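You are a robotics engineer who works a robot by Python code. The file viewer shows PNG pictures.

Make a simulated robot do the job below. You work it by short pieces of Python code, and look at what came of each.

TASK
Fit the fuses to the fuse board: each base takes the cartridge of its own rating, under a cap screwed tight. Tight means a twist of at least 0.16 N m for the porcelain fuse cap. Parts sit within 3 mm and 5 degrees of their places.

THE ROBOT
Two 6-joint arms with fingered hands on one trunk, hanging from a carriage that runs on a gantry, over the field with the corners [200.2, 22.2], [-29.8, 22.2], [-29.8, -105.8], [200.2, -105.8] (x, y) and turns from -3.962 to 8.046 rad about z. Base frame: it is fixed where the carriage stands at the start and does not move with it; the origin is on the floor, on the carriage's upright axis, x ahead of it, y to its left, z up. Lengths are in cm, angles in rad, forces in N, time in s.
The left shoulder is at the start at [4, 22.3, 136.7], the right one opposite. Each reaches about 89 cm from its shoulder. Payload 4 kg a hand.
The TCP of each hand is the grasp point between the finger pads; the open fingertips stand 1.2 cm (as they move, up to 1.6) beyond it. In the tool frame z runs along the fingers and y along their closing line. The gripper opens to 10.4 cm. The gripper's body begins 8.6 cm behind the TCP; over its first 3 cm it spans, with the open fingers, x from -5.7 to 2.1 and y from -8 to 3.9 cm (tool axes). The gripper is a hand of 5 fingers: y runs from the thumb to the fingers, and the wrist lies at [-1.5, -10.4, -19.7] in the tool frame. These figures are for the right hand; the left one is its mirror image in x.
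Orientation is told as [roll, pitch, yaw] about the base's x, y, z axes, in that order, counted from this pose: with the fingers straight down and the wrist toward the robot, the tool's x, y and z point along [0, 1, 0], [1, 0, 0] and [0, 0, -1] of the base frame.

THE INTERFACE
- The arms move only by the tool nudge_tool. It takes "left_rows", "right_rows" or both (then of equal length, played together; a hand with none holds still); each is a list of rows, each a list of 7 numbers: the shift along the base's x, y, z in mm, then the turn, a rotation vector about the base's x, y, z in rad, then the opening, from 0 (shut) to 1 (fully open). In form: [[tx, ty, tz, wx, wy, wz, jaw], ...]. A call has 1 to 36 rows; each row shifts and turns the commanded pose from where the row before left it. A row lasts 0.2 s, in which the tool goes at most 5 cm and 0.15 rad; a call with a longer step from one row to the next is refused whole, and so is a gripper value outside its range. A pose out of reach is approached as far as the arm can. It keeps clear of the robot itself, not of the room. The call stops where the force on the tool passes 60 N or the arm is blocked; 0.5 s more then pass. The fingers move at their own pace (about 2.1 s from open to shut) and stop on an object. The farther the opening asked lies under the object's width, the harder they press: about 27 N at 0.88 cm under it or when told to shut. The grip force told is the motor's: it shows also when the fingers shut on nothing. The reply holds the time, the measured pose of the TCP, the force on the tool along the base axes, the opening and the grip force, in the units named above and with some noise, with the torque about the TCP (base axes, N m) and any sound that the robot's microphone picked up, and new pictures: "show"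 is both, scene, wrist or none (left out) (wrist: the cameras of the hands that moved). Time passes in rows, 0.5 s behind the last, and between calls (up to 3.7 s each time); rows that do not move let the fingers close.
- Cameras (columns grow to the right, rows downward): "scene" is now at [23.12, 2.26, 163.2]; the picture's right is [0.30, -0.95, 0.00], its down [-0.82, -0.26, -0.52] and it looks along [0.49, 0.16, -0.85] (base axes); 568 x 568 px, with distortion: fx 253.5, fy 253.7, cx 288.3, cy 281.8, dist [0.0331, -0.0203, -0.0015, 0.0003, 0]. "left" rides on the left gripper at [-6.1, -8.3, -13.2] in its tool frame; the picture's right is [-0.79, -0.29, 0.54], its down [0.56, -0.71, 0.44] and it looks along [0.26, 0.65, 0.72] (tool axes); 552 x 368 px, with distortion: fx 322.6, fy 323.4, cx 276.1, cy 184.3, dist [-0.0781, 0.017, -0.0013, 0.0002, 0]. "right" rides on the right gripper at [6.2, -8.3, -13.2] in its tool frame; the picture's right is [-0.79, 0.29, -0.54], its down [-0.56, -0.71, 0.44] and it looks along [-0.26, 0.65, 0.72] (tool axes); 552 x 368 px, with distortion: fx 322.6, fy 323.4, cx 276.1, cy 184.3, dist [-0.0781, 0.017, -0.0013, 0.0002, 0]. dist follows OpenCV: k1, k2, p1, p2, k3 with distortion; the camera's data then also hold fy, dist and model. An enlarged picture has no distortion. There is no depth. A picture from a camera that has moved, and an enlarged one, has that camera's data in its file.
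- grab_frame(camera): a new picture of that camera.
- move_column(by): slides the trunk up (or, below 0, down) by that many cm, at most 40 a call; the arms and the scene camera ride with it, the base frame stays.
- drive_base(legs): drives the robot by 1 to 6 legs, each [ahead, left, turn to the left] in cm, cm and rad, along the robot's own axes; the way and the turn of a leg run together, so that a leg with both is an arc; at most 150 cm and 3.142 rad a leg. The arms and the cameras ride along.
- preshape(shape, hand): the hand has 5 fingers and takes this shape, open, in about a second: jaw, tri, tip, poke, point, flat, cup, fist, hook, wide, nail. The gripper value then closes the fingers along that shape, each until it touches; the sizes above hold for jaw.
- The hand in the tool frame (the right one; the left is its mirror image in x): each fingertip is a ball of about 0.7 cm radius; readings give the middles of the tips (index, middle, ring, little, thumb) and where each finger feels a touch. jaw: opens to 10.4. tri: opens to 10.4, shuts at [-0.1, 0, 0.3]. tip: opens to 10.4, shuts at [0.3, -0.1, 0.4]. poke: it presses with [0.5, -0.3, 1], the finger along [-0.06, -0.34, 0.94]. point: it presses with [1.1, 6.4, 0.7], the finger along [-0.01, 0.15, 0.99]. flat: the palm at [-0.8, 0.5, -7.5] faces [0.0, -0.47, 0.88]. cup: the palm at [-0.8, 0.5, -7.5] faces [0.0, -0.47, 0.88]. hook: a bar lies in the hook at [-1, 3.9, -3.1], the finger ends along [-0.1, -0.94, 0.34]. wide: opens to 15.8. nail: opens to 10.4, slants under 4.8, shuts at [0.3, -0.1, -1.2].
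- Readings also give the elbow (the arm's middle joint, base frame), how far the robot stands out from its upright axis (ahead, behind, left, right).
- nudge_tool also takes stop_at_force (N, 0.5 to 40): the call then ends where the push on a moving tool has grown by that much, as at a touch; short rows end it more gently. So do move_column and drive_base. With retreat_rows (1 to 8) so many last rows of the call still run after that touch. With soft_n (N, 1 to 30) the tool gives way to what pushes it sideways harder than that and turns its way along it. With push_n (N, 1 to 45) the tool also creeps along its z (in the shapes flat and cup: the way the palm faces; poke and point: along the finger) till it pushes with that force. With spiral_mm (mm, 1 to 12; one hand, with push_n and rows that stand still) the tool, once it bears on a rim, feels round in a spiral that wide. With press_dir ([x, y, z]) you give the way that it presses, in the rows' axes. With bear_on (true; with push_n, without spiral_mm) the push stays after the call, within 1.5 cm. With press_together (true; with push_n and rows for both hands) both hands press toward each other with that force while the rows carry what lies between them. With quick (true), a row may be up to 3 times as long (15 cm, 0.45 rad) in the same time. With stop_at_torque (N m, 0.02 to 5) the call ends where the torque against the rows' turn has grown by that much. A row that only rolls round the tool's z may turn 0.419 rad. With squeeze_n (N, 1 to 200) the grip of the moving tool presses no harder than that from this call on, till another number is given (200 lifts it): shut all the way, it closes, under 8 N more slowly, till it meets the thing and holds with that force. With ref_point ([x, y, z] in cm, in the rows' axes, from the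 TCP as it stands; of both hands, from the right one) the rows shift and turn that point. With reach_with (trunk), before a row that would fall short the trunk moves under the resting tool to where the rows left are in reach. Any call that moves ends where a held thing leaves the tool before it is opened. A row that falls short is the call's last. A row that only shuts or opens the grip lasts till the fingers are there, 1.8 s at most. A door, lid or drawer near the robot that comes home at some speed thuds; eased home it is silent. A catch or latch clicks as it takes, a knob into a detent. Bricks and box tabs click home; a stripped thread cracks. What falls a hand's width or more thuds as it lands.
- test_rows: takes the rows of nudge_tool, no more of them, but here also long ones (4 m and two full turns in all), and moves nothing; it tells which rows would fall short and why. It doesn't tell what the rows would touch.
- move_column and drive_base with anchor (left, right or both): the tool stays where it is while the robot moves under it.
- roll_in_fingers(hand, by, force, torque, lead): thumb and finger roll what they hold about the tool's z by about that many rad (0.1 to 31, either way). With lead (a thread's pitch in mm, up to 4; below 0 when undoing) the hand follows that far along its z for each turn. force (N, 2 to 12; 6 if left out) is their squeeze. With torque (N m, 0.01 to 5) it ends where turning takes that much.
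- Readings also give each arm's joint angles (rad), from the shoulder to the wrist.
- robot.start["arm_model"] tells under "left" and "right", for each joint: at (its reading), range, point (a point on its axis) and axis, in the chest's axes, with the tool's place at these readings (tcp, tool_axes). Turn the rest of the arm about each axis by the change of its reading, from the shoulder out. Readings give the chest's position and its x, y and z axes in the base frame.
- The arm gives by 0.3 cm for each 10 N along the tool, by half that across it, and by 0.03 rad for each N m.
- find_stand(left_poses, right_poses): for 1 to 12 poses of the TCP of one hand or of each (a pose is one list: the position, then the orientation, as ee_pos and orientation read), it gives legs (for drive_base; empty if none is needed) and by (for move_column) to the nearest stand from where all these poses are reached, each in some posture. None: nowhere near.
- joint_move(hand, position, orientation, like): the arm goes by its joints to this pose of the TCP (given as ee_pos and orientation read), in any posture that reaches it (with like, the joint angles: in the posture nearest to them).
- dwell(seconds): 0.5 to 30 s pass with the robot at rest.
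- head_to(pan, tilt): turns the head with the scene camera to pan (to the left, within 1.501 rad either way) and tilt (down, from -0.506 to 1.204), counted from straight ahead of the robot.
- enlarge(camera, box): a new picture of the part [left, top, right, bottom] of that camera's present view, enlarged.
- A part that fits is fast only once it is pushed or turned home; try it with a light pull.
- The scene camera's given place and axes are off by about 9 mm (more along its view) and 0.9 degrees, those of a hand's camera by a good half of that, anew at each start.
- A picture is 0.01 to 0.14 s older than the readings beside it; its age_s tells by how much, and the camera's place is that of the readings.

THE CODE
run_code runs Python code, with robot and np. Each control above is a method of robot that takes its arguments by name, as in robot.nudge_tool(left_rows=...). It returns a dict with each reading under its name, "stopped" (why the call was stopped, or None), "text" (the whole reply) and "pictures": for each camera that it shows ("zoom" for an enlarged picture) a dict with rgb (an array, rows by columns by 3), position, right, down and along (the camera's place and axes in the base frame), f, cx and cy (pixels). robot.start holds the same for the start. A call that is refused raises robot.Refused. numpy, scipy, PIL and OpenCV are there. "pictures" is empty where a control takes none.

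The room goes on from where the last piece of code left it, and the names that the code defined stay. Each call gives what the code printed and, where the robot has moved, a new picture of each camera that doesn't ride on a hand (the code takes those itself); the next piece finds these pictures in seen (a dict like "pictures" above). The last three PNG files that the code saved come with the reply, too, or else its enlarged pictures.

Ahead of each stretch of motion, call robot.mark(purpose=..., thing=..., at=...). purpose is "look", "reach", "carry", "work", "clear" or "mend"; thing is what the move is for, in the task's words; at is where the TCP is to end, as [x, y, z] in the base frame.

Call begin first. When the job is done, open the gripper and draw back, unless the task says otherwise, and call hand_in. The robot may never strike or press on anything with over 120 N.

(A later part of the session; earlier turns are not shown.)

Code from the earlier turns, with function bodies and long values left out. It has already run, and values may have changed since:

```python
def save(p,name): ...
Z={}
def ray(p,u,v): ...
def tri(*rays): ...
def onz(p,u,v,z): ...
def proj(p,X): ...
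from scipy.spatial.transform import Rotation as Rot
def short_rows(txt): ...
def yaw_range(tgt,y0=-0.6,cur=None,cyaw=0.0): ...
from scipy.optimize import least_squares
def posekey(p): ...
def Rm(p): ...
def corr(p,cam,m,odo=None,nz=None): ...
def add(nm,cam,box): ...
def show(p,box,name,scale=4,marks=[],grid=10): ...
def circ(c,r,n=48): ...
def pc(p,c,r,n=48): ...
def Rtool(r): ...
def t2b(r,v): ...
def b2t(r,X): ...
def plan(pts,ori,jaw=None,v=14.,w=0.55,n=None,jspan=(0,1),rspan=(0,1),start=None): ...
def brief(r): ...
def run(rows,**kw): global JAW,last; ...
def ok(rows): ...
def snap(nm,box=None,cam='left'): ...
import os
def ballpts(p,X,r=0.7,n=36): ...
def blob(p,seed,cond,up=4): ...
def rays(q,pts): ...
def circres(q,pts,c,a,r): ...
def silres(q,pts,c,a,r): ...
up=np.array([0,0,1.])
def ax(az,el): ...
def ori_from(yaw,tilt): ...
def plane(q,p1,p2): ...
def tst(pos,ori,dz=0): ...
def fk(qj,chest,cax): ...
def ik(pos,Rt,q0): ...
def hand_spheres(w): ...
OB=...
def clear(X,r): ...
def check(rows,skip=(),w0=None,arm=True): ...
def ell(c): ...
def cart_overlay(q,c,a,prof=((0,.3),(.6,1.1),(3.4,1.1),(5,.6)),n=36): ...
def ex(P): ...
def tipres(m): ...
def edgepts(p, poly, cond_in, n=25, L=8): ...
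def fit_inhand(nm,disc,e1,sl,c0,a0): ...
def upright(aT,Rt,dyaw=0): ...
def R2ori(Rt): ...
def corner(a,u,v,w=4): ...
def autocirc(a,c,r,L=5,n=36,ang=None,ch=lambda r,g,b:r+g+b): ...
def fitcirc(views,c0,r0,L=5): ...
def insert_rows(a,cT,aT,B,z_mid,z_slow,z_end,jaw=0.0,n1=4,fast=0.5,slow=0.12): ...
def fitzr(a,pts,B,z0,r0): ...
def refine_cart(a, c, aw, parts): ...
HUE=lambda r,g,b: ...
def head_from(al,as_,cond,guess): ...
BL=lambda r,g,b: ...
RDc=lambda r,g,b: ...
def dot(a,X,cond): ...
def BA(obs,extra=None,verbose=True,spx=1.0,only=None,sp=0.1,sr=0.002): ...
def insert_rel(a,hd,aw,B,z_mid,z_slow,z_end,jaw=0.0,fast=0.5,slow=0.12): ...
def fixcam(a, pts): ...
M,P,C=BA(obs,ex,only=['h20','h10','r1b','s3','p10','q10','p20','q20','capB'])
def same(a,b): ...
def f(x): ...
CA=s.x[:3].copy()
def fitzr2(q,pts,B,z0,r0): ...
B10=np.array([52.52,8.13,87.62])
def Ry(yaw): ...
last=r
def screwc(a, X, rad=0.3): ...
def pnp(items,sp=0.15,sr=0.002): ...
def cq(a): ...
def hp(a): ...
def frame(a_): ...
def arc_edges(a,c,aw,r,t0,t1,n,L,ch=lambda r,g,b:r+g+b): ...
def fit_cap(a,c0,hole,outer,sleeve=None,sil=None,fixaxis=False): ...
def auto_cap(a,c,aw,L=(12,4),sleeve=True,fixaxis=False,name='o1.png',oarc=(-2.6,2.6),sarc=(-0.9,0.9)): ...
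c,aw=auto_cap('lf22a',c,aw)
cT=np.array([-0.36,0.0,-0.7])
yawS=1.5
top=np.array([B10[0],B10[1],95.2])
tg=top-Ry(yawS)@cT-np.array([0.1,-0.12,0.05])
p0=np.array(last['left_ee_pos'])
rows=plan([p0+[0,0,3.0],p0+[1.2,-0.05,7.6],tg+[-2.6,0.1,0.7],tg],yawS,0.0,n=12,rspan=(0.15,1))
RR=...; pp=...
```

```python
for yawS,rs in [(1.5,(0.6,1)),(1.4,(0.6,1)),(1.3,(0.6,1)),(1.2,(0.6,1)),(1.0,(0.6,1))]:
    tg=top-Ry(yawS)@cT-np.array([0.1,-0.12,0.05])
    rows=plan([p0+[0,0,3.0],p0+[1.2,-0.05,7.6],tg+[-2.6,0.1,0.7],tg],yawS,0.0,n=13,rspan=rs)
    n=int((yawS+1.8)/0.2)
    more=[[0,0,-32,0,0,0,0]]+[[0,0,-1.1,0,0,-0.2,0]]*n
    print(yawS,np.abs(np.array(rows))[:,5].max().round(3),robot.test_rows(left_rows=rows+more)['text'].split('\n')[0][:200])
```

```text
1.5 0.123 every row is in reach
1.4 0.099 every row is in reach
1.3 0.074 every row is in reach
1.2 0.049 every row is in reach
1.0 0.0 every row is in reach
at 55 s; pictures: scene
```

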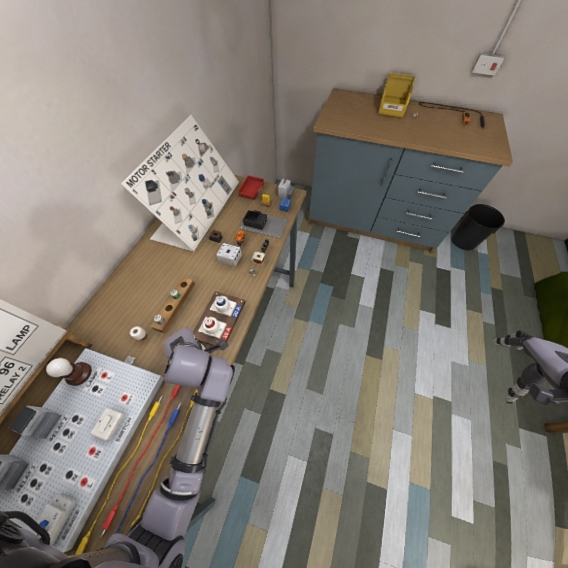

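```python
yawS=1.45; tg=top-Ry(yawS)@cT-np.array([0.1,-0.12,0.05])
rows=plan([p0+[0,0,3.0],p0+[1.2,-0.05,7.6],tg+[-2.6,0.1,0.7],tg],yawS,0.0,n=13,rspan=(0.6,1))
if ok(rows):
    run(rows); snap('lf23'); snap('lf23a',[235,185,365,315]); snap('lf23b',[300,200,460,368])
```

```text
t 57.4 stop None pos [49.9, 8.16, 95.18] ori [0.003, -0.001, 1.195] F [-0.5, 0.2, -1.5] T [0.02, 0.01, 0.02] w 2.89 g 15.3
    left_fingertips: [[-0.74, 2.1, 0.44], [0.95, -0.2, -5.94], [2.62, -0.37, -6.67], [4.29, -0.71, -7.11], [0.0, -2.24, 0.33]]
    left_touch: [[-0.72, 1.68, 0.41], -, -, -, [-0.04, -1.73, 0.31]]
    left hand out of reach, approached as far as the arm can: row 11 (row 11: the arm would meet the robot's body; short by 0.9 cm and 0.087 rad)
    left joints allow a turn about the tool's z of: [2.967, 0.0]
at 57 s; pictures: scene, lf23.png, lf23a.png, lf23b.png
```

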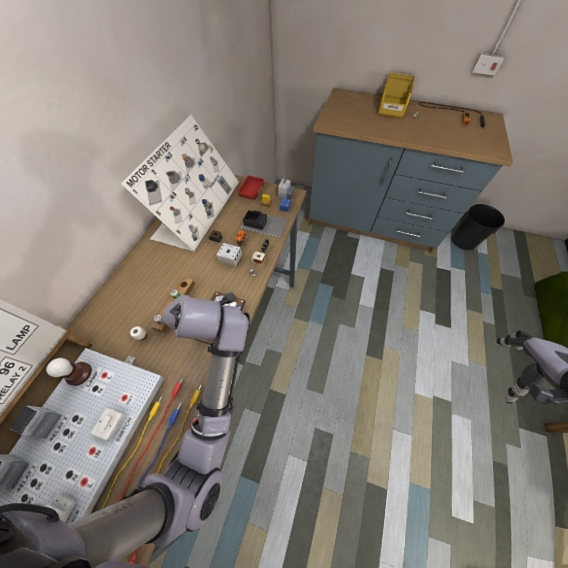

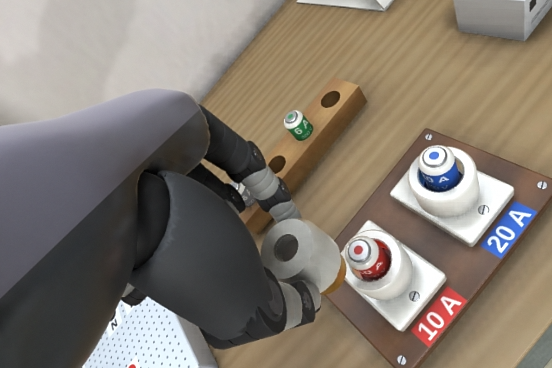

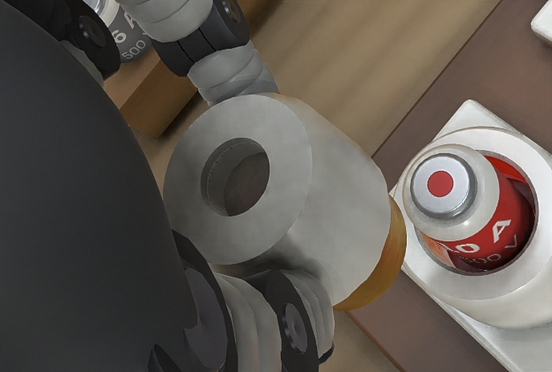

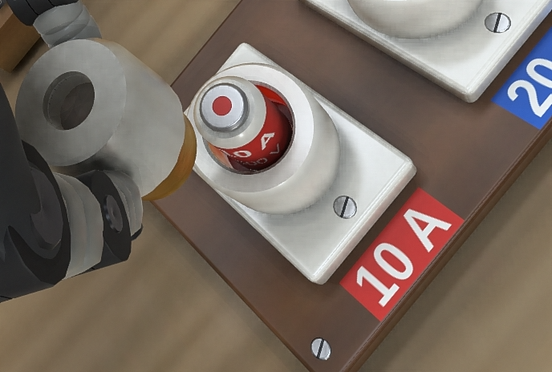

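```python
def dark_screw(a,k,rad=0.3):
    # centre of a screw head: fit its rim
    q=cq(a); c=np.array(P[k])
    for L in (9,3):
        E=arc_edges(a,c,-up,rad,0,2*np.pi,25,L)
        s=least_squares(lambda x:circres(q,E,np.r_[x[:2],P[k][2]],up,x[2]),[*c[:2],rad],loss='soft_l1',f_scale=0.01); c=np.r_[s.x[:2],P[k][2]]; rad=s.x[2]
    return (a,k,*proj(q,c))
h=ell(blob(Z['lf23a'],(440,183),RDc))
pnp([('lf23a','h10',*h),('lf23b','p10',345,207),('lf23b','s3',321,348.7),('lf23b','p20',497.5,22),('lf23b','lr',464,221),('lf23','s1',428.8,136.5),('lf23','s2',542.5,185),('lf23','h20',435.7,156.7)])
p,Rt=hp('lf23a')
c,aw=auto_cap('lf23a',p+Rt@cT,-up,sarc=(-0.2,0.9) )
print('dl',p-last['left_ee_pos'])
for f_ in ('lf23','lf23a','lf23b'): os.remove(f_+'.png') if os.path.exists(f_+'.png') else None
```

```text
pose fix [-0.09  0.18 -0.05] [ 0.79 -0.84  1.28] res px 1.5
cap top [50.37  8.09 95.96] axis [-0.01, -0.007, -1.0] cost 232.5 61 | tool [-0.39  0.03 -0.64] [0.003, -0.01, 1.0]
cap top [50.36  8.09 95.96] axis [-0.012, -0.008, -1.0] cost 49.9 61 | tool [-0.39  0.03 -0.64] [0.004, -0.012, 1.0]
dl [0.09 0.04 0.14]
at 57 s; pictures: o1.png
```

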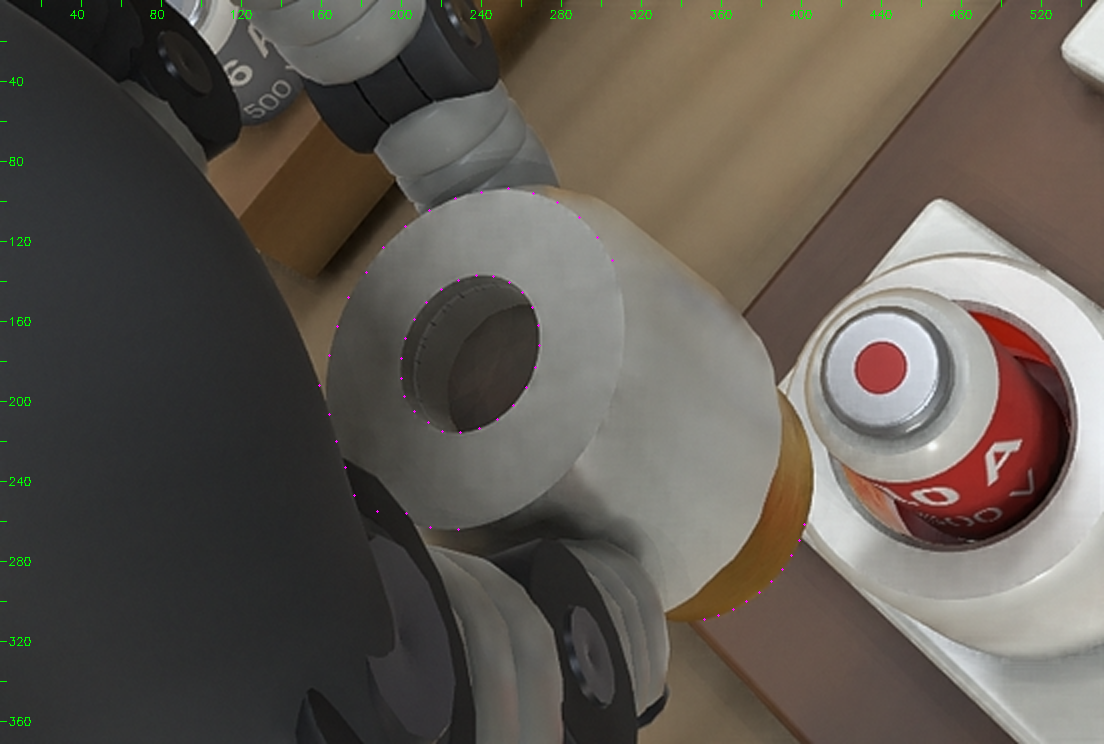

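```python
d=np.array([52.51,8.12,94.8])-c
p0=np.array(last['left_ee_pos']); rows=plan([p0+d*[.65,.65,.3],p0+d],None,0.0,n=4)
if ok(rows):
    run(rows); snap('lf24'); snap('lf24a',[235,185,365,315]); snap('lf24b',[290,215,450,368])
    for f_ in ('lf24a',): os.remove(f_+'.png')
    for a in('lf24','lf24b'): print(a,{k:proj(cq(a),P[k]).round(1).tolist() for k in('s1','s2','s3','p10','p20','h20','lr','lb')})
```

```text
t 58.6 stop None pos [51.89, 8.38, 94.15] ori [0.003, -0.003, 1.193] F [0.7, 0.0, 0.4] T [0.0, -0.05, 0.0] w 2.91 g 14.5
    left_fingertips: [[-0.74, 2.1, 0.44], [0.95, -0.2, -5.94], [2.62, -0.37, -6.67], [4.29, -0.71, -7.11], [0.13, -2.18, 0.34]]
    left_touch: [[-0.75, 1.64, 0.44], -, -, -, [0.03, -1.74, 0.37]]
    left joints allow a turn about the tool's z of: [2.967, -0.524]
lf24 {'s1': [413.1, 147.6], 's2': [527.2, 200.6], 's3': [380.1, 382.3], 'p10': [393.1, 316.5], 'p20': [465.7, 226.8], 'h20': [412.3, 171.9], 'lr': [448.0, 321.8], 'lb': [482.8, 277.6]}
lf24b {'s1': [369.9, -155.7], 's2': [654.7, -30.6], 's3': [298.6, 402.0], 'p10': [326.0, 240.7], 'p20': [498.8, 30.1], 'h20': [367.9, -99.1], 'lr': [460.2, 257.2], 'lb': [544.0, 152.4]}
at 59 s; pictures: scene, lf24.png, lf24b.png
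```

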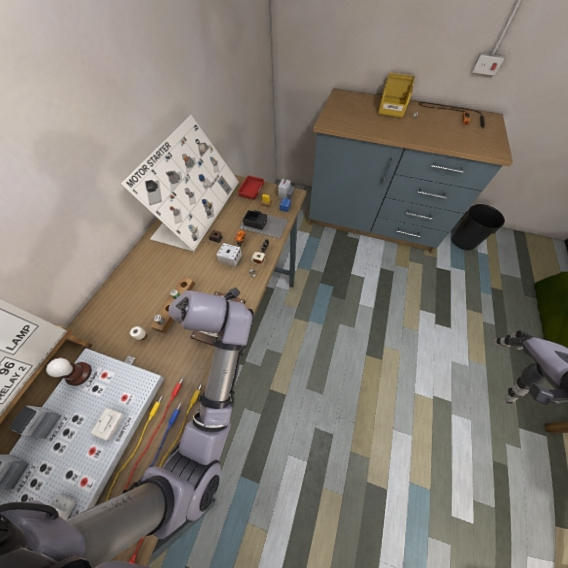

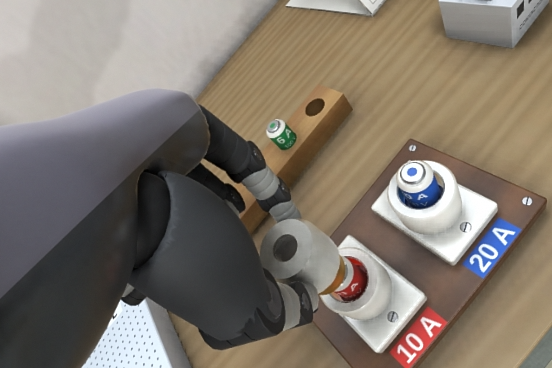

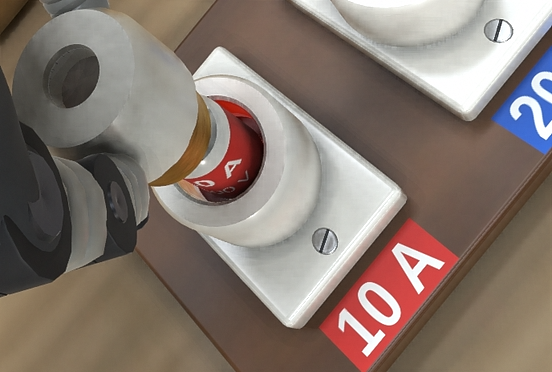

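```python
snap('lf24c',[385,135,550,245]); os.remove('lf24c.png')
hb=dot('lf24c',P['h20'],BL)
pnp([('lf24b','p10',325,241),('lf24b','p20',498.5,31),('lf24b','lr',459.5,258),('lf24b','lb',543,152.5),('lf24c','h20',hb[1],hb[2]),dark_screw('lf24c','s2'),dark_screw('lf24c','s1')])
p,Rt=hp('lf24a')
c,aw=auto_cap('lf24a',p+Rt@np.array([-0.39,0.03,-0.64]),-up,sarc=(-0.9,0.9),name=None)
print('top-B',c-B10,'sleeve-B',c+4.4*aw-B10,'dl',p-last['left_ee_pos'])
q=cq('lf24a')
show(Z['lf24a'],(140,60,520,372),'o1.png',2.6,cart_overlay(q,c,aw,prof=((0,.697),(0,1.497),(4.4,1.31)))+pc(q,B10,1.5))
```

```text
pose fix [-0.   -0.04 -0.  ] [ 1.31 -0.97  0.64] res px 1.5
cap top [52.27  8.18 94.93] axis [-0.013, -0.008, -1.0] cost 153.1 61 | tool [-0.35  0.04 -0.65] [0.005, -0.013, 1.0]
cap top [52.27  8.17 94.95] axis [-0.013, -0.006, -1.0] cost 71.5 61 | tool [-0.36  0.03 -0.67] [0.005, -0.012, 1.0]
top-B [-0.25  0.04  7.33] sleeve-B [-0.31  0.01  2.93] dl [ 0.03 -0.11  0.13]
at 59 s; pictures: o1.png
```

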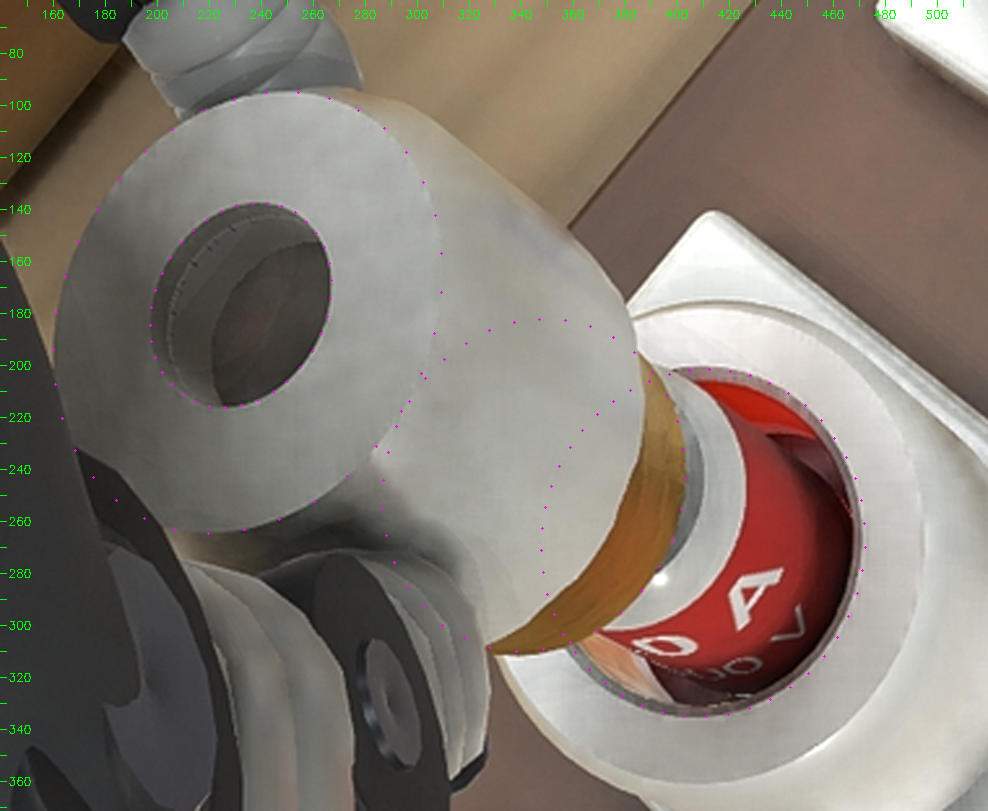

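```python
p,Rt=hp('lf24a'); aT=Rt.T@aw; cT=Rt.T@(c-p); Rn=upright(aT,Rt); rv=Rot.from_matrix(Rn@Rt.T).as_rotvec()
d=(np.array([B10[0]-0.01,B10[1]-0.01,c[2]-0.4])-Rn@cT-p)*10; print(d,rv)
rows=[[d[0]*.6,d[1]*.6,d[2]*.3,*(rv*.6),0],[d[0]*.4,d[1]*.4,d[2]*.7,*(rv*.4),0]]+[[0,0,-2.5,0,0,0,0]]*4+[[0,0,-4,0,0,0,0]]*3+[[0,0,-1.5,0,0,0,0]]*12
rows=[[float(v) for v in r_] for r_ in rows]
z0=last['left_ee_pos'][2]; c0=c.copy()
if ok(rows):
    run(rows,stop_at_force=3); print('descent',z0-last['left_ee_pos'][2],'sleeve z',c0[2]-4.4-(z0-last['left_ee_pos'][2]))
    snap('lf25a',[235,185,365,315]); snap('lf25b',[290,200,460,368])
```

```text
[ 2.5  -0.46 -4.04] [ 0.01 -0.01  0.  ]
t 62.0 stop stopped in row 14 (left hand): the force on the tool changed by as much as was asked; the commanded pose now lies on the row's line, as far along as the tool got pos [52.21, 8.2, 90.97] ori [-0.004, -0.009, 1.196] F [-3.1, 3.4, 0.4] T [0.01, -0.01, 0.03] w 2.81 g 14.4
    left_fingertips: [[-0.74, 2.1, 0.44], [0.95, -0.2, -5.94], [2.62, -0.37, -6.67], [4.29, -0.71, -7.11], [0.13, -2.18, 0.34]]
    left_touch: [[-0.77, 1.69, 0.35], -, -, -, [0.15, -1.69, 0.3]]
    left joints allow a turn about the tool's z of: [2.967, -0.698]
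    stopped in row 14 (left hand): the force on the tool changed by as much as was asked; the commanded pose now lies on the row's line, as far along as the tool got
descent 3.180000000000007 sleeve z 87.36687762573047
at 62 s; pictures: scene, lf25a.png, lf25b.png
```

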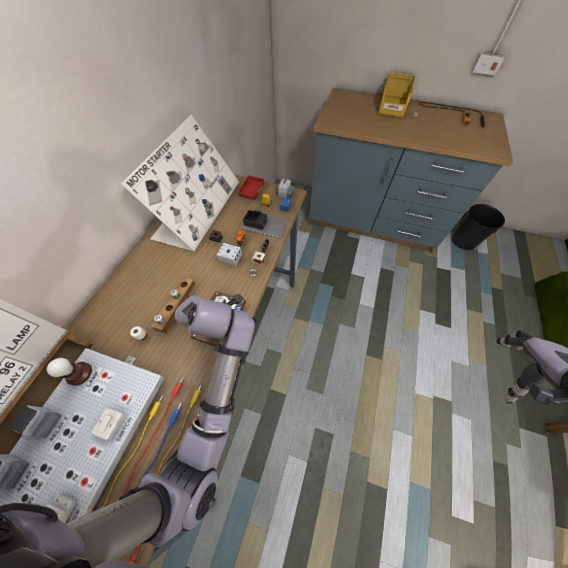

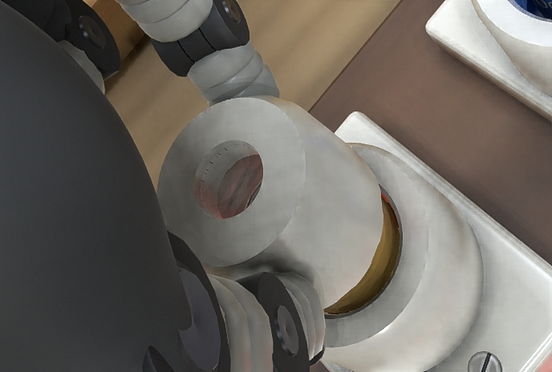

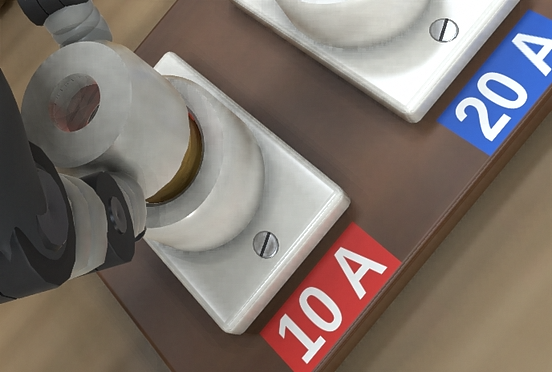

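```python
print({k:proj(cq('lf25b'),P[k]).round(1).tolist() for k in('p10','p20','lr','lb')})
pnp([dark_screw('lf25b','p10'),dark_screw('lf25b','p20'),('lf25b','lr',402,262),('lf25b','lb',490.5,155.5)])
p,Rt=hp('lf25a')
c,aw=auto_cap('lf25a',p+Rt@cT,-up,sleeve=False,name=None)
print('top-B',c-B10,'dl',p-last['left_ee_pos'],'hand-B',p+Rt@cT-B10)
q=cq('lf25a')
show(Z['lf25a'],(140,60,520,372),'o1.png',2.6,cart_overlay(q,c,aw,prof=((0,.697),(0,1.497),(2.72,1.7)))+pc(q,B10,1.5))
```

```text
{'p10': [266.2, 247.1], 'p20': [444.5, 31.0], 'lr': [403.1, 264.6], 'lb': [490.1, 156.2]}
pose fix [-0.07 -0.02  0.14] [-0.26 -0.34  2.12] res px 3.2
cap top [52.46  8.39 91.53] axis [0.013, 0.025, -1.0] cost 373.1 51 | tool [-0.17  0.22 -0.38] [-0.0, 0.019, 1.0]
cap top [52.47  8.36 91.57] axis [0.011, 0.028, -1.0] cost 115.7 51 | tool [-0.18  0.2  -0.42] [0.003, 0.021, 1.0]
top-B [-0.05  0.23  3.95] dl [0.01 0.05 0.18] hand-B [0.04 0.01 4.19]
at 62 s; pictures: o1.png
```

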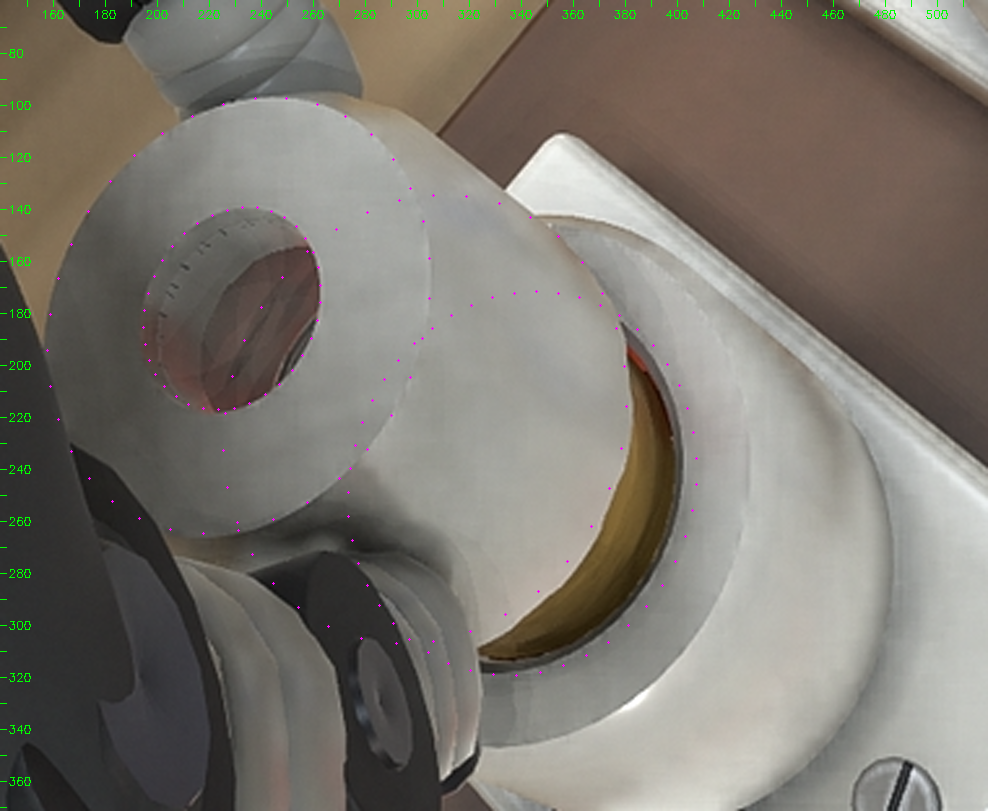

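```python
robot.mark(purpose='work',thing='porcelain fuse cap',at=[52.2,8.2,90.3])
run([[-0.15,0.15,0,0,0,0,0]]*3+[[0,0,0,0,0,0,0]]*3,push_n=4)
snap('lf26a',[235,185,365,315])
```

```text
t 63.4 stop None pos [52.12, 8.29, 91.02] ori [-0.006, -0.008, 1.195] F [-4.4, 1.4, 3.2] T [-0.05, -0.02, -0.03] w 2.89 g 15.4
    left_mean force: [-4.37, 1.38, 3.83]
    left_fingertips: [[-0.7, 2.02, 0.45], [0.95, -0.2, -5.94], [2.62, -0.37, -6.67], [4.29, -0.71, -7.11], [0.13, -2.18, 0.34]]
    left_touch: [[-0.73, 1.6, 0.41], -, -, -, [0.09, -1.64, 0.36]]
    left joints allow a turn about the tool's z of: [2.967, -0.698]
at 63 s; pictures: scene, lf26a.png
```

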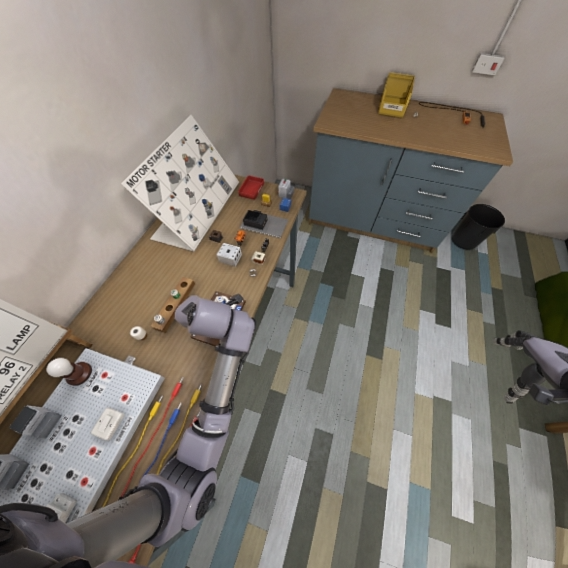

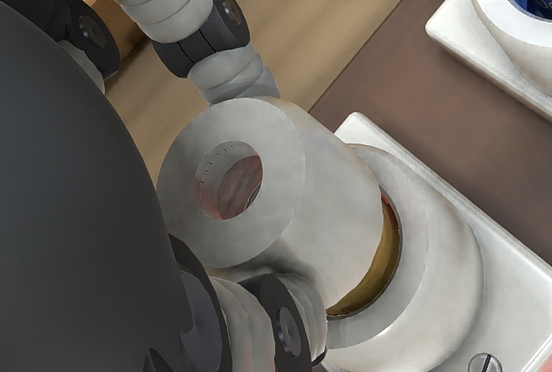

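```python
cT=np.array([-0.36,0.03,0.0])
ref=(Rtool(last)@cT); ref[2]=0; print(ref)
n=21; rows=[[(-0.4 if i<2 else 0),(0.1 if i<2 else 0),0,0,0,-0.14,0] for i in range(n)]
z0=last['left_ee_pos'][2]; y0=last['left_orientation'][2]
r=run(rows,push_n=3,stop_at_torque=0.22,ref_point=[float(x) for x in ref])
print('dz',last['left_ee_pos'][2]-z0,'dyaw',last['left_orientation'][2]-y0,'axis',t2b(last,cT))
snap('lf27a',[235,185,365,315])
S=robot.grab_frame(camera='scene')['pictures']['scene']; u,v=proj(corr(S,'scene',M['scene']),B10+[0,0,1.5]); snap('s27',[u-20,v-20,u+20,v+20],'scene')
```

```text
[ 0.35 -0.1   0.  ]
t 68.2 stop None pos [52.77, 8.01, 90.66] ori [-0.002, -0.015, -1.751] F [-3.3, 0.0, 0.3] T [-0.01, 0.03, 0.05] w 2.98 g 15.5
    left_fingertips: [[-0.7, 2.02, 0.45], [0.95, -0.2, -5.94], [2.62, -0.37, -6.67], [4.29, -0.71, -7.11], [-0.04, -2.28, 0.32]]
    left_touch: [[-0.71, 1.67, 0.48], -, -, -, [0.05, -1.63, 0.3]]
    left joints allow a turn about the tool's z of: [0.0, -3.665]
dz -0.35999999999999943 dyaw -2.9459999999999997 axis [52.41  8.05 90.66]
at 68 s; pictures: scene, lf27a.png, s27.png
```

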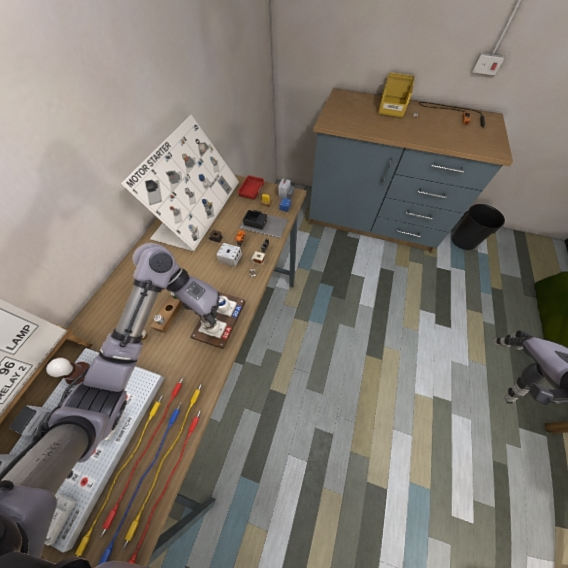

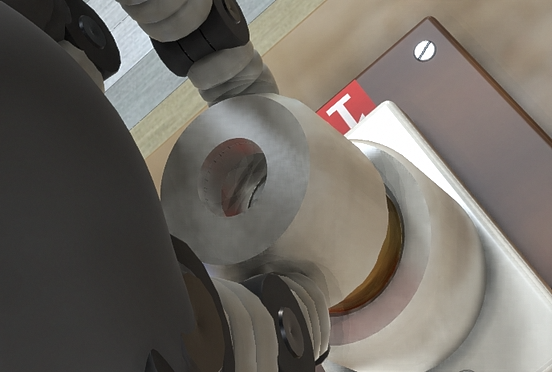

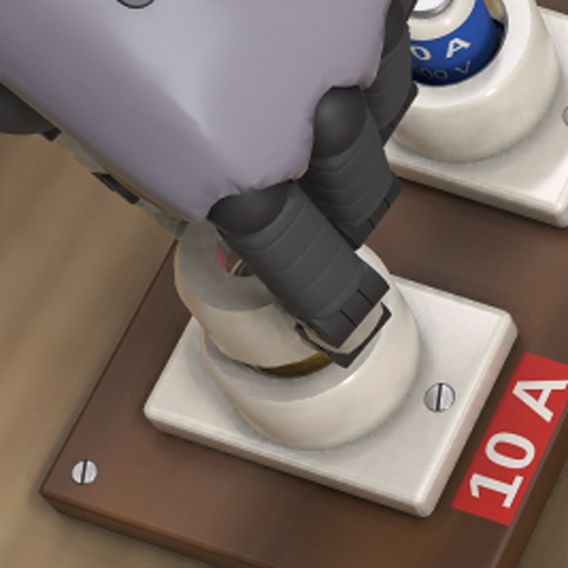

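```python
def ease(total,n):
    t=np.linspace(0,1,n+1); e=0.6*(3*t**2-2*t**3)+0.4*t; return np.diff(e)*total
def windback(yaw_to,axis_xy,z,jaw=0.47,n=13):
    ref=Rtool(last)@cT; ref[2]=0
    dy=yaw_to-last['left_orientation'][2]
    a_now=np.array(last['left_ee_pos'])+ref; d=(np.array([*axis_xy,z])-a_now)*10
    tilt=Rot.from_euler('z',last['left_orientation'][2])*Rot.from_euler('xyz',last['left_orientation']).inv()
    tv=tilt.as_rotvec()
    rows=[[0,0,0,0,0,0,jaw],[*d,tv[0],tv[1],0.1,jaw]]+[[0,0,0,0,0,a_,jaw] for a_ in ease(dy-0.1,n)]
    return [[float(x) for x in r_] for r_ in rows],[float(x) for x in ref]
rows,ref=windback(1.5,(52.41,8.17),90.72)
print(np.array(rows)[:,5].round(2),rows[1]); check(rows,w0=4.9,skip=('red10',))
print(robot.test_rows(left_rows=rows)['text'].split('\n')[0])
try:
    run(rows,ref_point=ref)
    print('axis',t2b(last,cT))
    snap('lf28a',[235,185,365,315]); snap('lf28b',[290,200,460,368])
except robot.Refused as e: print('refused',e)
```

```text
[0.   0.1  0.13 0.19 0.23 0.27 0.29 0.31 0.31 0.31 0.29 0.27 0.23 0.19
 0.13] [-0.004557550832089419, 1.2497761748040048, 0.6000000000000227, 0.014398650030283292, -0.004656025913280202, 0.1, 0.47]
clearances (cm,row,sphere) {'b10': (2.02, 0, 3), 'blue': (2.26, 9, 0), 'b20': (2.6, 9, 0)} forearm 7.8 q [ 0.18 -0.18  0.    1.73 -0.84 -1.77  1.29]
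every row is in reach
t 72.7 stop None pos [52.15, 8.23, 90.81] ori [-0.005, 0.005, 1.507] F [0.4, -0.4, 0.0] T [0.01, 0.05, 0.02] w 4.95 g 0.1
    left_fingertips: [[-0.78, 3.14, 0.43], [1.06, -0.35, -4.81], [2.63, -0.75, -5.64], [4.15, -0.98, -6.21], [0.03, -3.24, 0.27]]
    left joints allow a turn about the tool's z of: [3.316, -0.349]
axis [52.51  8.24 90.81]
at 73 s; pictures: scene, lf28a.png, lf28b.png
```

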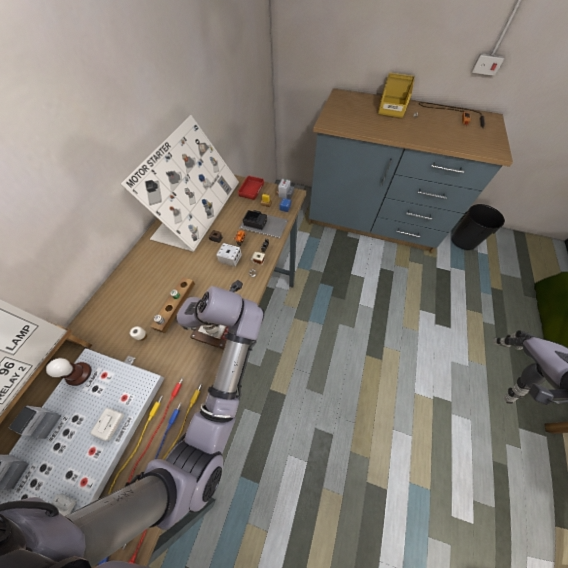

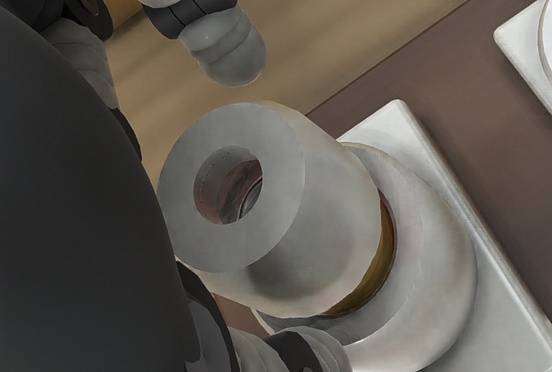

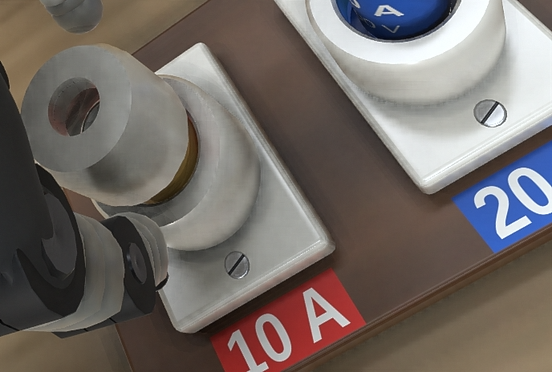

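```python
def cap_on_axis(a,B,z0,name=None):
    q=cq(a); p,Rt=hp(a); c=np.array([B[0],B[1],z0])
    for L in (10,3):
        hole=arc_edges(a,c,-up,0.697,0,2*np.pi,25,L); outer=arc_edges(a,c,-up,1.497,0.9,2*np.pi-0.9,24,L)
        s=least_squares(lambda x:np.r_[circres(q,hole,x,up,0.697)/0.01,circres(q,outer,x,up,1.497)/0.012,(x[:2]-B[:2])/0.01],c,loss='soft_l1'); c=s.x
    print('cap top',c,'cost',round(2*s.cost,1),'tool',Rt.T@(c-p),'dl',p-last['left_ee_pos'])
    if name: show(Z[a],(140,60,520,372),name,2.6,cart_overlay(q,c,-up,prof=((0,.697),(0,1.497),(2.72,1.7)))+pc(q,B,1.5))
    return c
pnp([('lf28b','p10',237,264.5),('lf28b','p20',490,113),('lf28b','lr',366.5,323),('lf28b','lb',493,251.5)])
c=cap_on_axis('lf28a',B10,91.5,'o1.png')
```

```text
pose fix [-0.07  0.06 -0.01] [0.22 0.15 0.44] res px 0.5
cap top [52.52  8.14 91.59] cost 66.3 tool [-0.2  -0.01 -0.61] dl [ 0.17 -0.07  0.17]
at 73 s; pictures: o1.png
```

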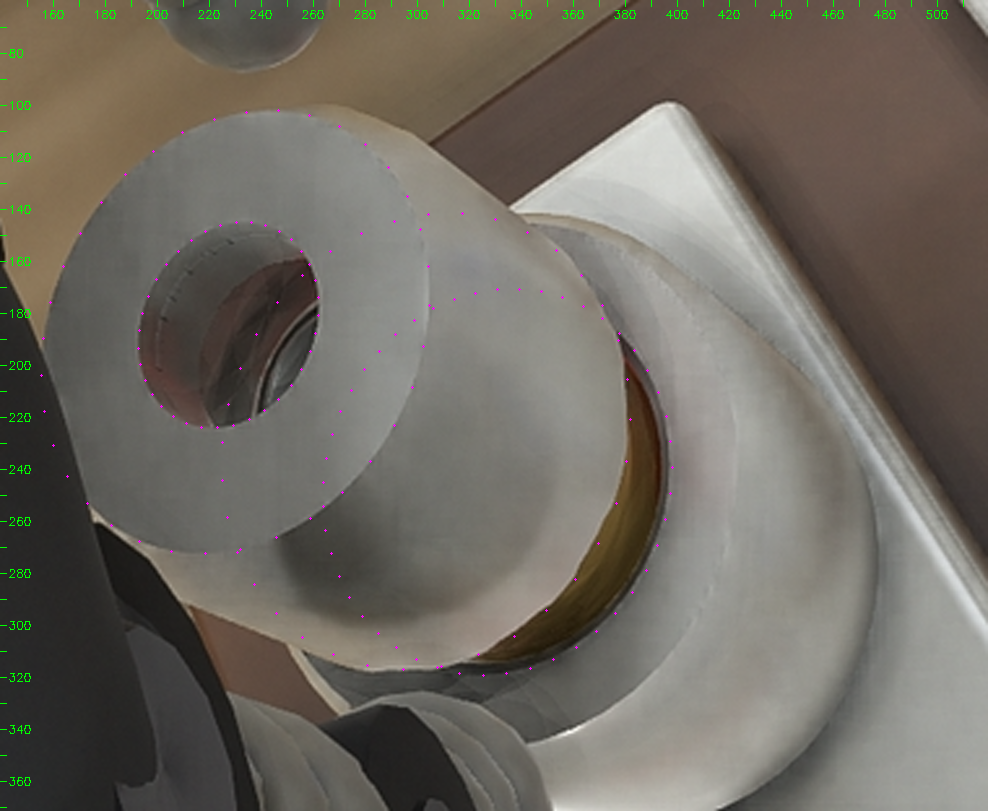

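```python
def stroke(yaw_end,step=0.14,tq=0.13,push=3):
    ref=Rtool(last)@cT; ref[2]=0
    y0=last['left_orientation'][2]; z0=last['left_ee_pos'][2]; n=int(np.ceil((y0-yaw_end)/step))
    rows=[[0,0,0,0,0,-(y0-yaw_end)/n,0] for i in range(n)]
    r=run(rows,push_n=push,stop_at_torque=tq,ref_point=[float(x) for x in ref])
    print('dz',round(last['left_ee_pos'][2]-z0,2),'dyaw',round(last['left_orientation'][2]-y0,3),'axis',t2b(last,cT))
run([[-1.3,0,-1.2,0,0,0,0.42],[0,0,0,0,0,0,0.0]],squeeze_n=11)
stroke(-1.72)
snap('lf29a',[235,185,365,315])
```

```text
t 74.3 stop None pos [52.11, 8.24, 90.53] ori [-0.005, 0.005, 1.507] F [0.8, 0.4, 0.2] T [0.0, 0.05, 0.02] w 2.91 g 11.0
    left_fingertips: [[-0.7, 2.09, 0.39], [1.02, -0.43, -4.83], [2.55, -0.75, -5.76], [4.13, -0.99, -6.37], [-0.06, -2.25, 0.29]]
    left_touch: [[-0.63, 1.62, 0.42], -, -, -, [-0.08, -1.64, 0.31]]
    left joints allow a turn about the tool's z of: [3.316, -0.349]
t 79.6 stop None pos [52.78, 8.14, 90.36] ori [0.0, 0.002, -1.719] F [-2.5, -0.8, 1.1] T [-0.04, 0.02, 0.03] w 2.81 g 10.7
    left_fingertips: [[-0.7, 1.99, 0.4], [1.02, -0.35, -5.78], [2.66, -0.54, -6.47], [4.33, -0.73, -6.98], [-0.01, -2.19, 0.27]]
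    left_touch: [[-0.74, 1.61, 0.4], -, -, -, [-0.14, -1.65, 0.3]]
    left joints allow a turn about the tool's z of: [0.0, -3.665]
dz -0.17 dyaw -3.226 axis [52.42  8.16 90.36]
at 80 s; pictures: scene, lf29a.png
```

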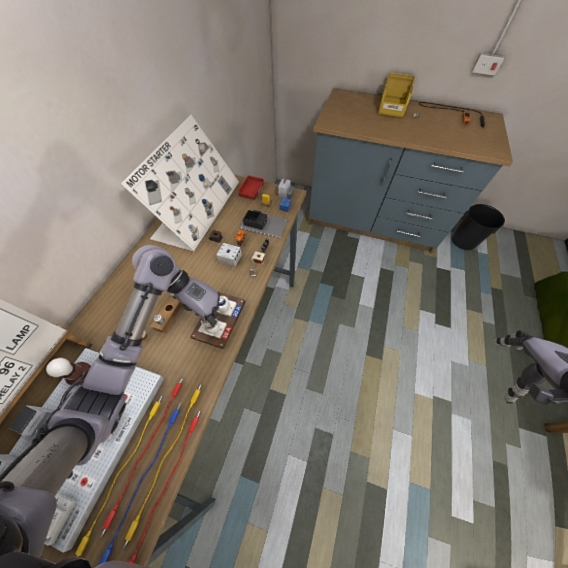

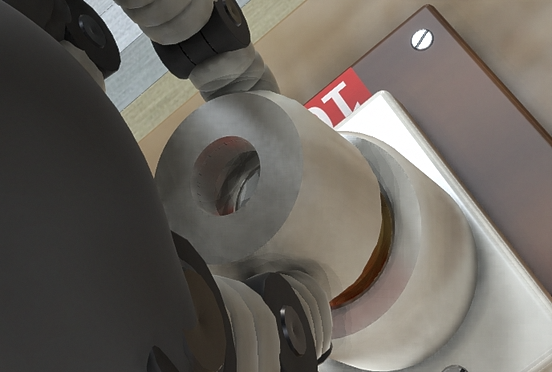

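```python
s=least_squares(lambda x:circres(cq('lf20c'),[(170,175),(180,145),(205,124),(228,119)],CA-[0,0,x[0]],up,0.697),[0.6]); print('ceiling depth',s.x,np.abs(s.fun).max())
rows,ref=windback(1.5,(52.37,8.2),90.4)
run(rows,ref_point=ref); print('axis',t2b(last,cT))
snap('lf30a',[235,185,365,315]); snap('lf30b',[290,200,460,368])
def board_fix(a,keys=('p10','p20')):
    q=cq(a); items=[dark_screw(a,k) for k in keys]; return pnp(items)
board_fix('lf30b'); c=cap_on_axis('lf30a',B10,91.4)
```

```text
ceiling depth [0.81] 0.006922769373037374
t 84.0 stop None pos [52.01, 8.31, 90.37] ori [-0.011, 0.0, 1.502] F [-0.3, 0.7, -0.4] T [0.0, 0.0, -0.03] w 4.92 g 0.0
    left_fingertips: [[-0.75, 3.06, 0.33], [1.02, -0.32, -4.71], [2.61, -0.73, -5.63], [4.2, -0.95, -6.24], [-0.01, -3.31, 0.34]]
    left joints allow a turn about the tool's z of: [3.316, -0.349]
axis [52.37  8.32 90.37]
pose fix [-0.06 -0.02  0.13] [ 0.08  0.64 -1.38] res px 1.5
cap top [52.49  8.15 91.59] cost 54.3 tool [-0.37 -0.02 -0.88] dl [ 0.12 -0.12  0.34]
at 84 s; pictures: scene, lf30a.png, lf30b.png
```

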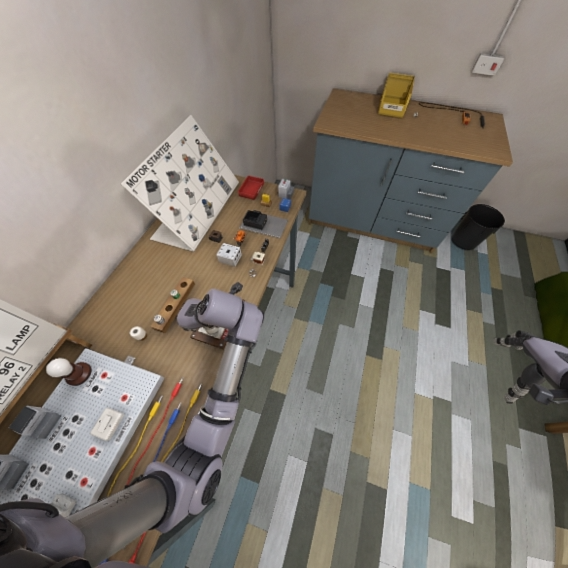

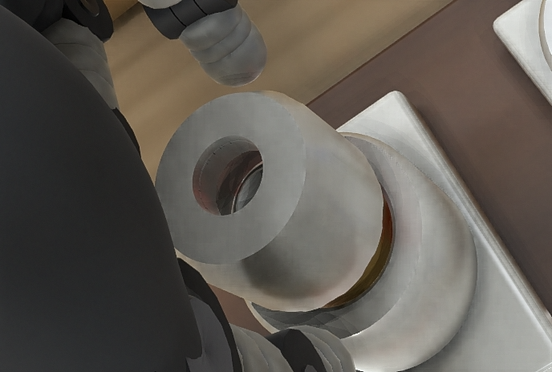

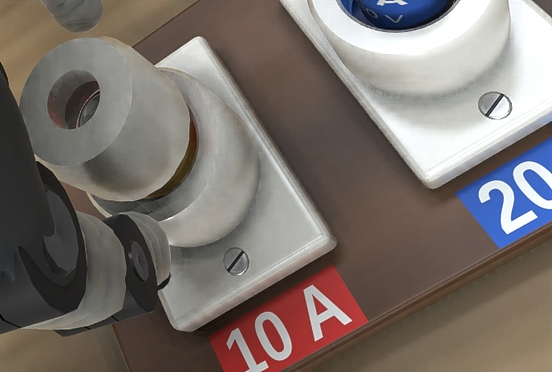

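```python
pnp([('lf30b','p10',236,262),('lf30b','p20',496,105.5),('lf30b','lr',369,320),('lf30b','lb',498.5,248)])
c=cap_on_axis('lf30a',B10,91.4)
run([[0,0,0,0,0,0,0.0]],squeeze_n=11)
stroke(-1.72)
snap('lf31a',[235,185,365,315])
```

```text
pose fix [-0.03  0.02 -0.07] [-0.1  -0.14  0.96] res px 1.2
cap top [52.51  8.17 91.38] cost 55.2 tool [-0.37 -0.01 -0.87] dl [ 0.14 -0.1   0.13]
t 85.7 stop None pos [52.1, 8.29, 90.29] ori [-0.007, 0.001, 1.498] F [0.8, -0.3, -0.2] T [0.02, -0.03, 0.02] w 3.09 g 11.6
    left_mean force: [0.37, 0.07, 0.07]
    left_fingertips: [[-0.66, 2.02, 0.34], [0.96, -0.41, -5.2], [2.64, -0.71, -6.11], [4.21, -1.01, -6.72], [-0.03, -2.28, 0.27]]
    left_touch: [[-0.64, 1.67, 0.36], -, -, -, [-0.07, -1.83, 0.3]]
    left joints allow a turn about the tool's z of: [3.316, -0.349]
t 91.0 stop None pos [52.8, 8.23, 89.98] ori [-0.002, -0.004, -1.723] F [-2.8, -1.4, 3.5] T [-0.01, 0.01, 0.06] w 2.95 g 10.7
    left_fingertips: [[-0.72, 2.05, 0.39], [1.0, -0.2, -5.9], [2.69, -0.49, -6.66], [4.31, -0.76, -7.01], [0.01, -2.14, 0.32]]
    left_touch: [[-0.71, 1.65, 0.41], -, -, -, [-0.16, -1.69, 0.42]]
    left joints allow a turn about the tool's z of: [0.0, -3.665]
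dz -0.31 dyaw -3.221 axis [52.44  8.25 89.98]
at 91 s; pictures: scene, lf31a.png
```

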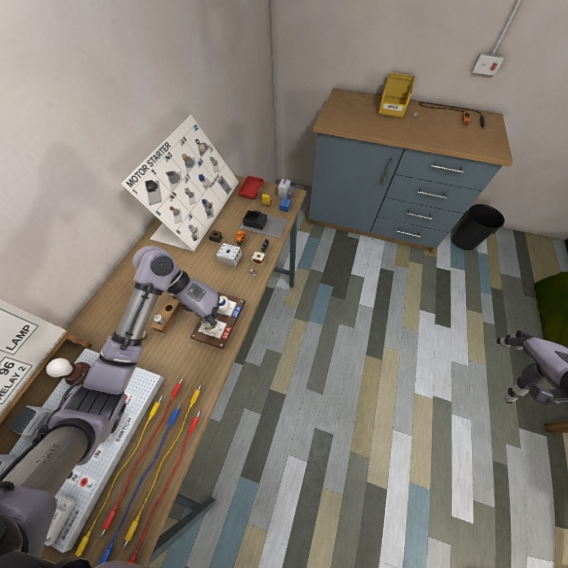

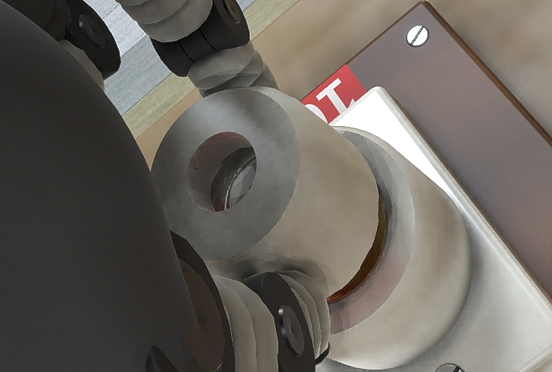

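```python
def regrip(axis_xy,z,yaw_to=1.5,sq=11):
    rows,ref=windback(yaw_to,axis_xy,z)
    rows+=[[0,0,0,0,0,0,0.47],[0,0,0,0,0,0,0.0]]
    run(rows,ref_point=ref,squeeze_n=sq)
regrip((52.37,8.24),90.15)
if last['stopped'] is None and 2.6<last['left_grip_width']<3.5:
    stroke(-1.72)
snap('lf32a',[235,185,365,315])
```

```text
t 97.1 stop None pos [52.1, 8.21, 90.2] ori [0.0, 0.003, 1.508] F [2.7, 0.9, 0.7] T [0.04, -0.01, 0.01] w 3.03 g 10.6
    left_mean force: [0.24, 0.6, -0.02]
    left_fingertips: [[-0.72, 2.05, 0.39], [0.97, -0.36, -5.28], [2.58, -0.77, -6.13], [4.22, -0.92, -6.58], [0.11, -2.13, 0.38]]
    left_touch: [[-0.65, 1.66, 0.48], -, -, -, [-0.1, -1.7, 0.24]]
    left joints allow a turn about the tool's z of: [3.316, -0.349]
t 102.4 stop None pos [52.82, 8.19, 89.97] ori [0.001, 0.006, -1.729] F [-0.6, -0.9, 2.8] T [-0.05, 0.01, 0.03] w 3.1 g 11.2
    left_fingertips: [[-0.72, 2.05, 0.39], [1.02, -0.24, -5.93], [2.64, -0.38, -6.56], [4.37, -0.72, -7.11], [-0.07, -2.19, 0.23]]
    left_touch: [[-0.56, 1.73, 0.42], -, -, -, [-0.06, -1.61, 0.24]]
    left joints allow a turn about the tool's z of: [0.0, -3.665]
dz -0.23 dyaw -3.237 axis [52.46  8.22 89.97]
at 102 s; pictures: scene, lf32a.png
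```

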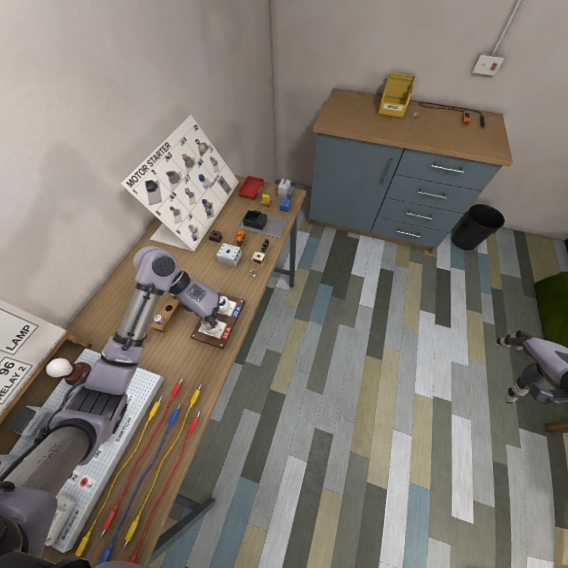

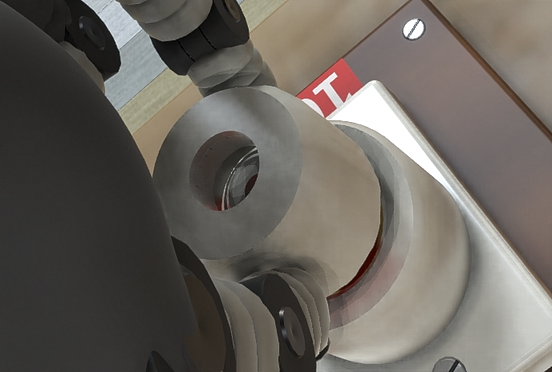

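```python
regrip((52.40,8.24),89.98)
if last['stopped'] is None and 2.6<last['left_grip_width']<3.5:
    stroke(-1.72)
snap('lf33a',[235,185,365,315])
```

```text
t 108.6 stop None pos [51.91, 8.18, 89.92] ori [0.0, 0.0, 1.499] F [1.1, 1.3, 0.2] T [0.01, 0.01, -0.01] w 3.01 g 5.4
    left_mean force: [0.26, 0.44, -0.09]
    left_fingertips: [[-0.71, 2.24, 0.34], [1.0, -0.43, -5.3], [2.58, -0.73, -6.14], [4.17, -0.99, -6.76], [0.08, -2.32, 0.26]]
    left_touch: [[-0.59, 1.64, 0.44], -, -, -, [-0.11, -1.68, 0.3]]
    left joints allow a turn about the tool's z of: [3.316, -0.349]
t 113.6 stop None pos [52.86, 8.1, 89.61] ori [0.004, -0.007, -1.719] F [2.5, -0.8, 2.9] T [0.04, -0.01, 0.06] w 3.09 g 10.6
    left_fingertips: [[-0.68, 2.11, 0.33], [0.96, -0.24, -5.82], [2.66, -0.38, -6.6], [4.26, -0.74, -7.03], [0.07, -2.23, 0.37]]
    left_touch: [[-0.63, 1.67, 0.45], -, -, -, [-0.13, -1.71, 0.32]]
    left joints allow a turn about the tool's z of: [0.0, -3.665]
dz -0.31 dyaw -3.218 axis [52.5   8.12 89.61]
at 114 s; pictures: scene, lf33a.png
```

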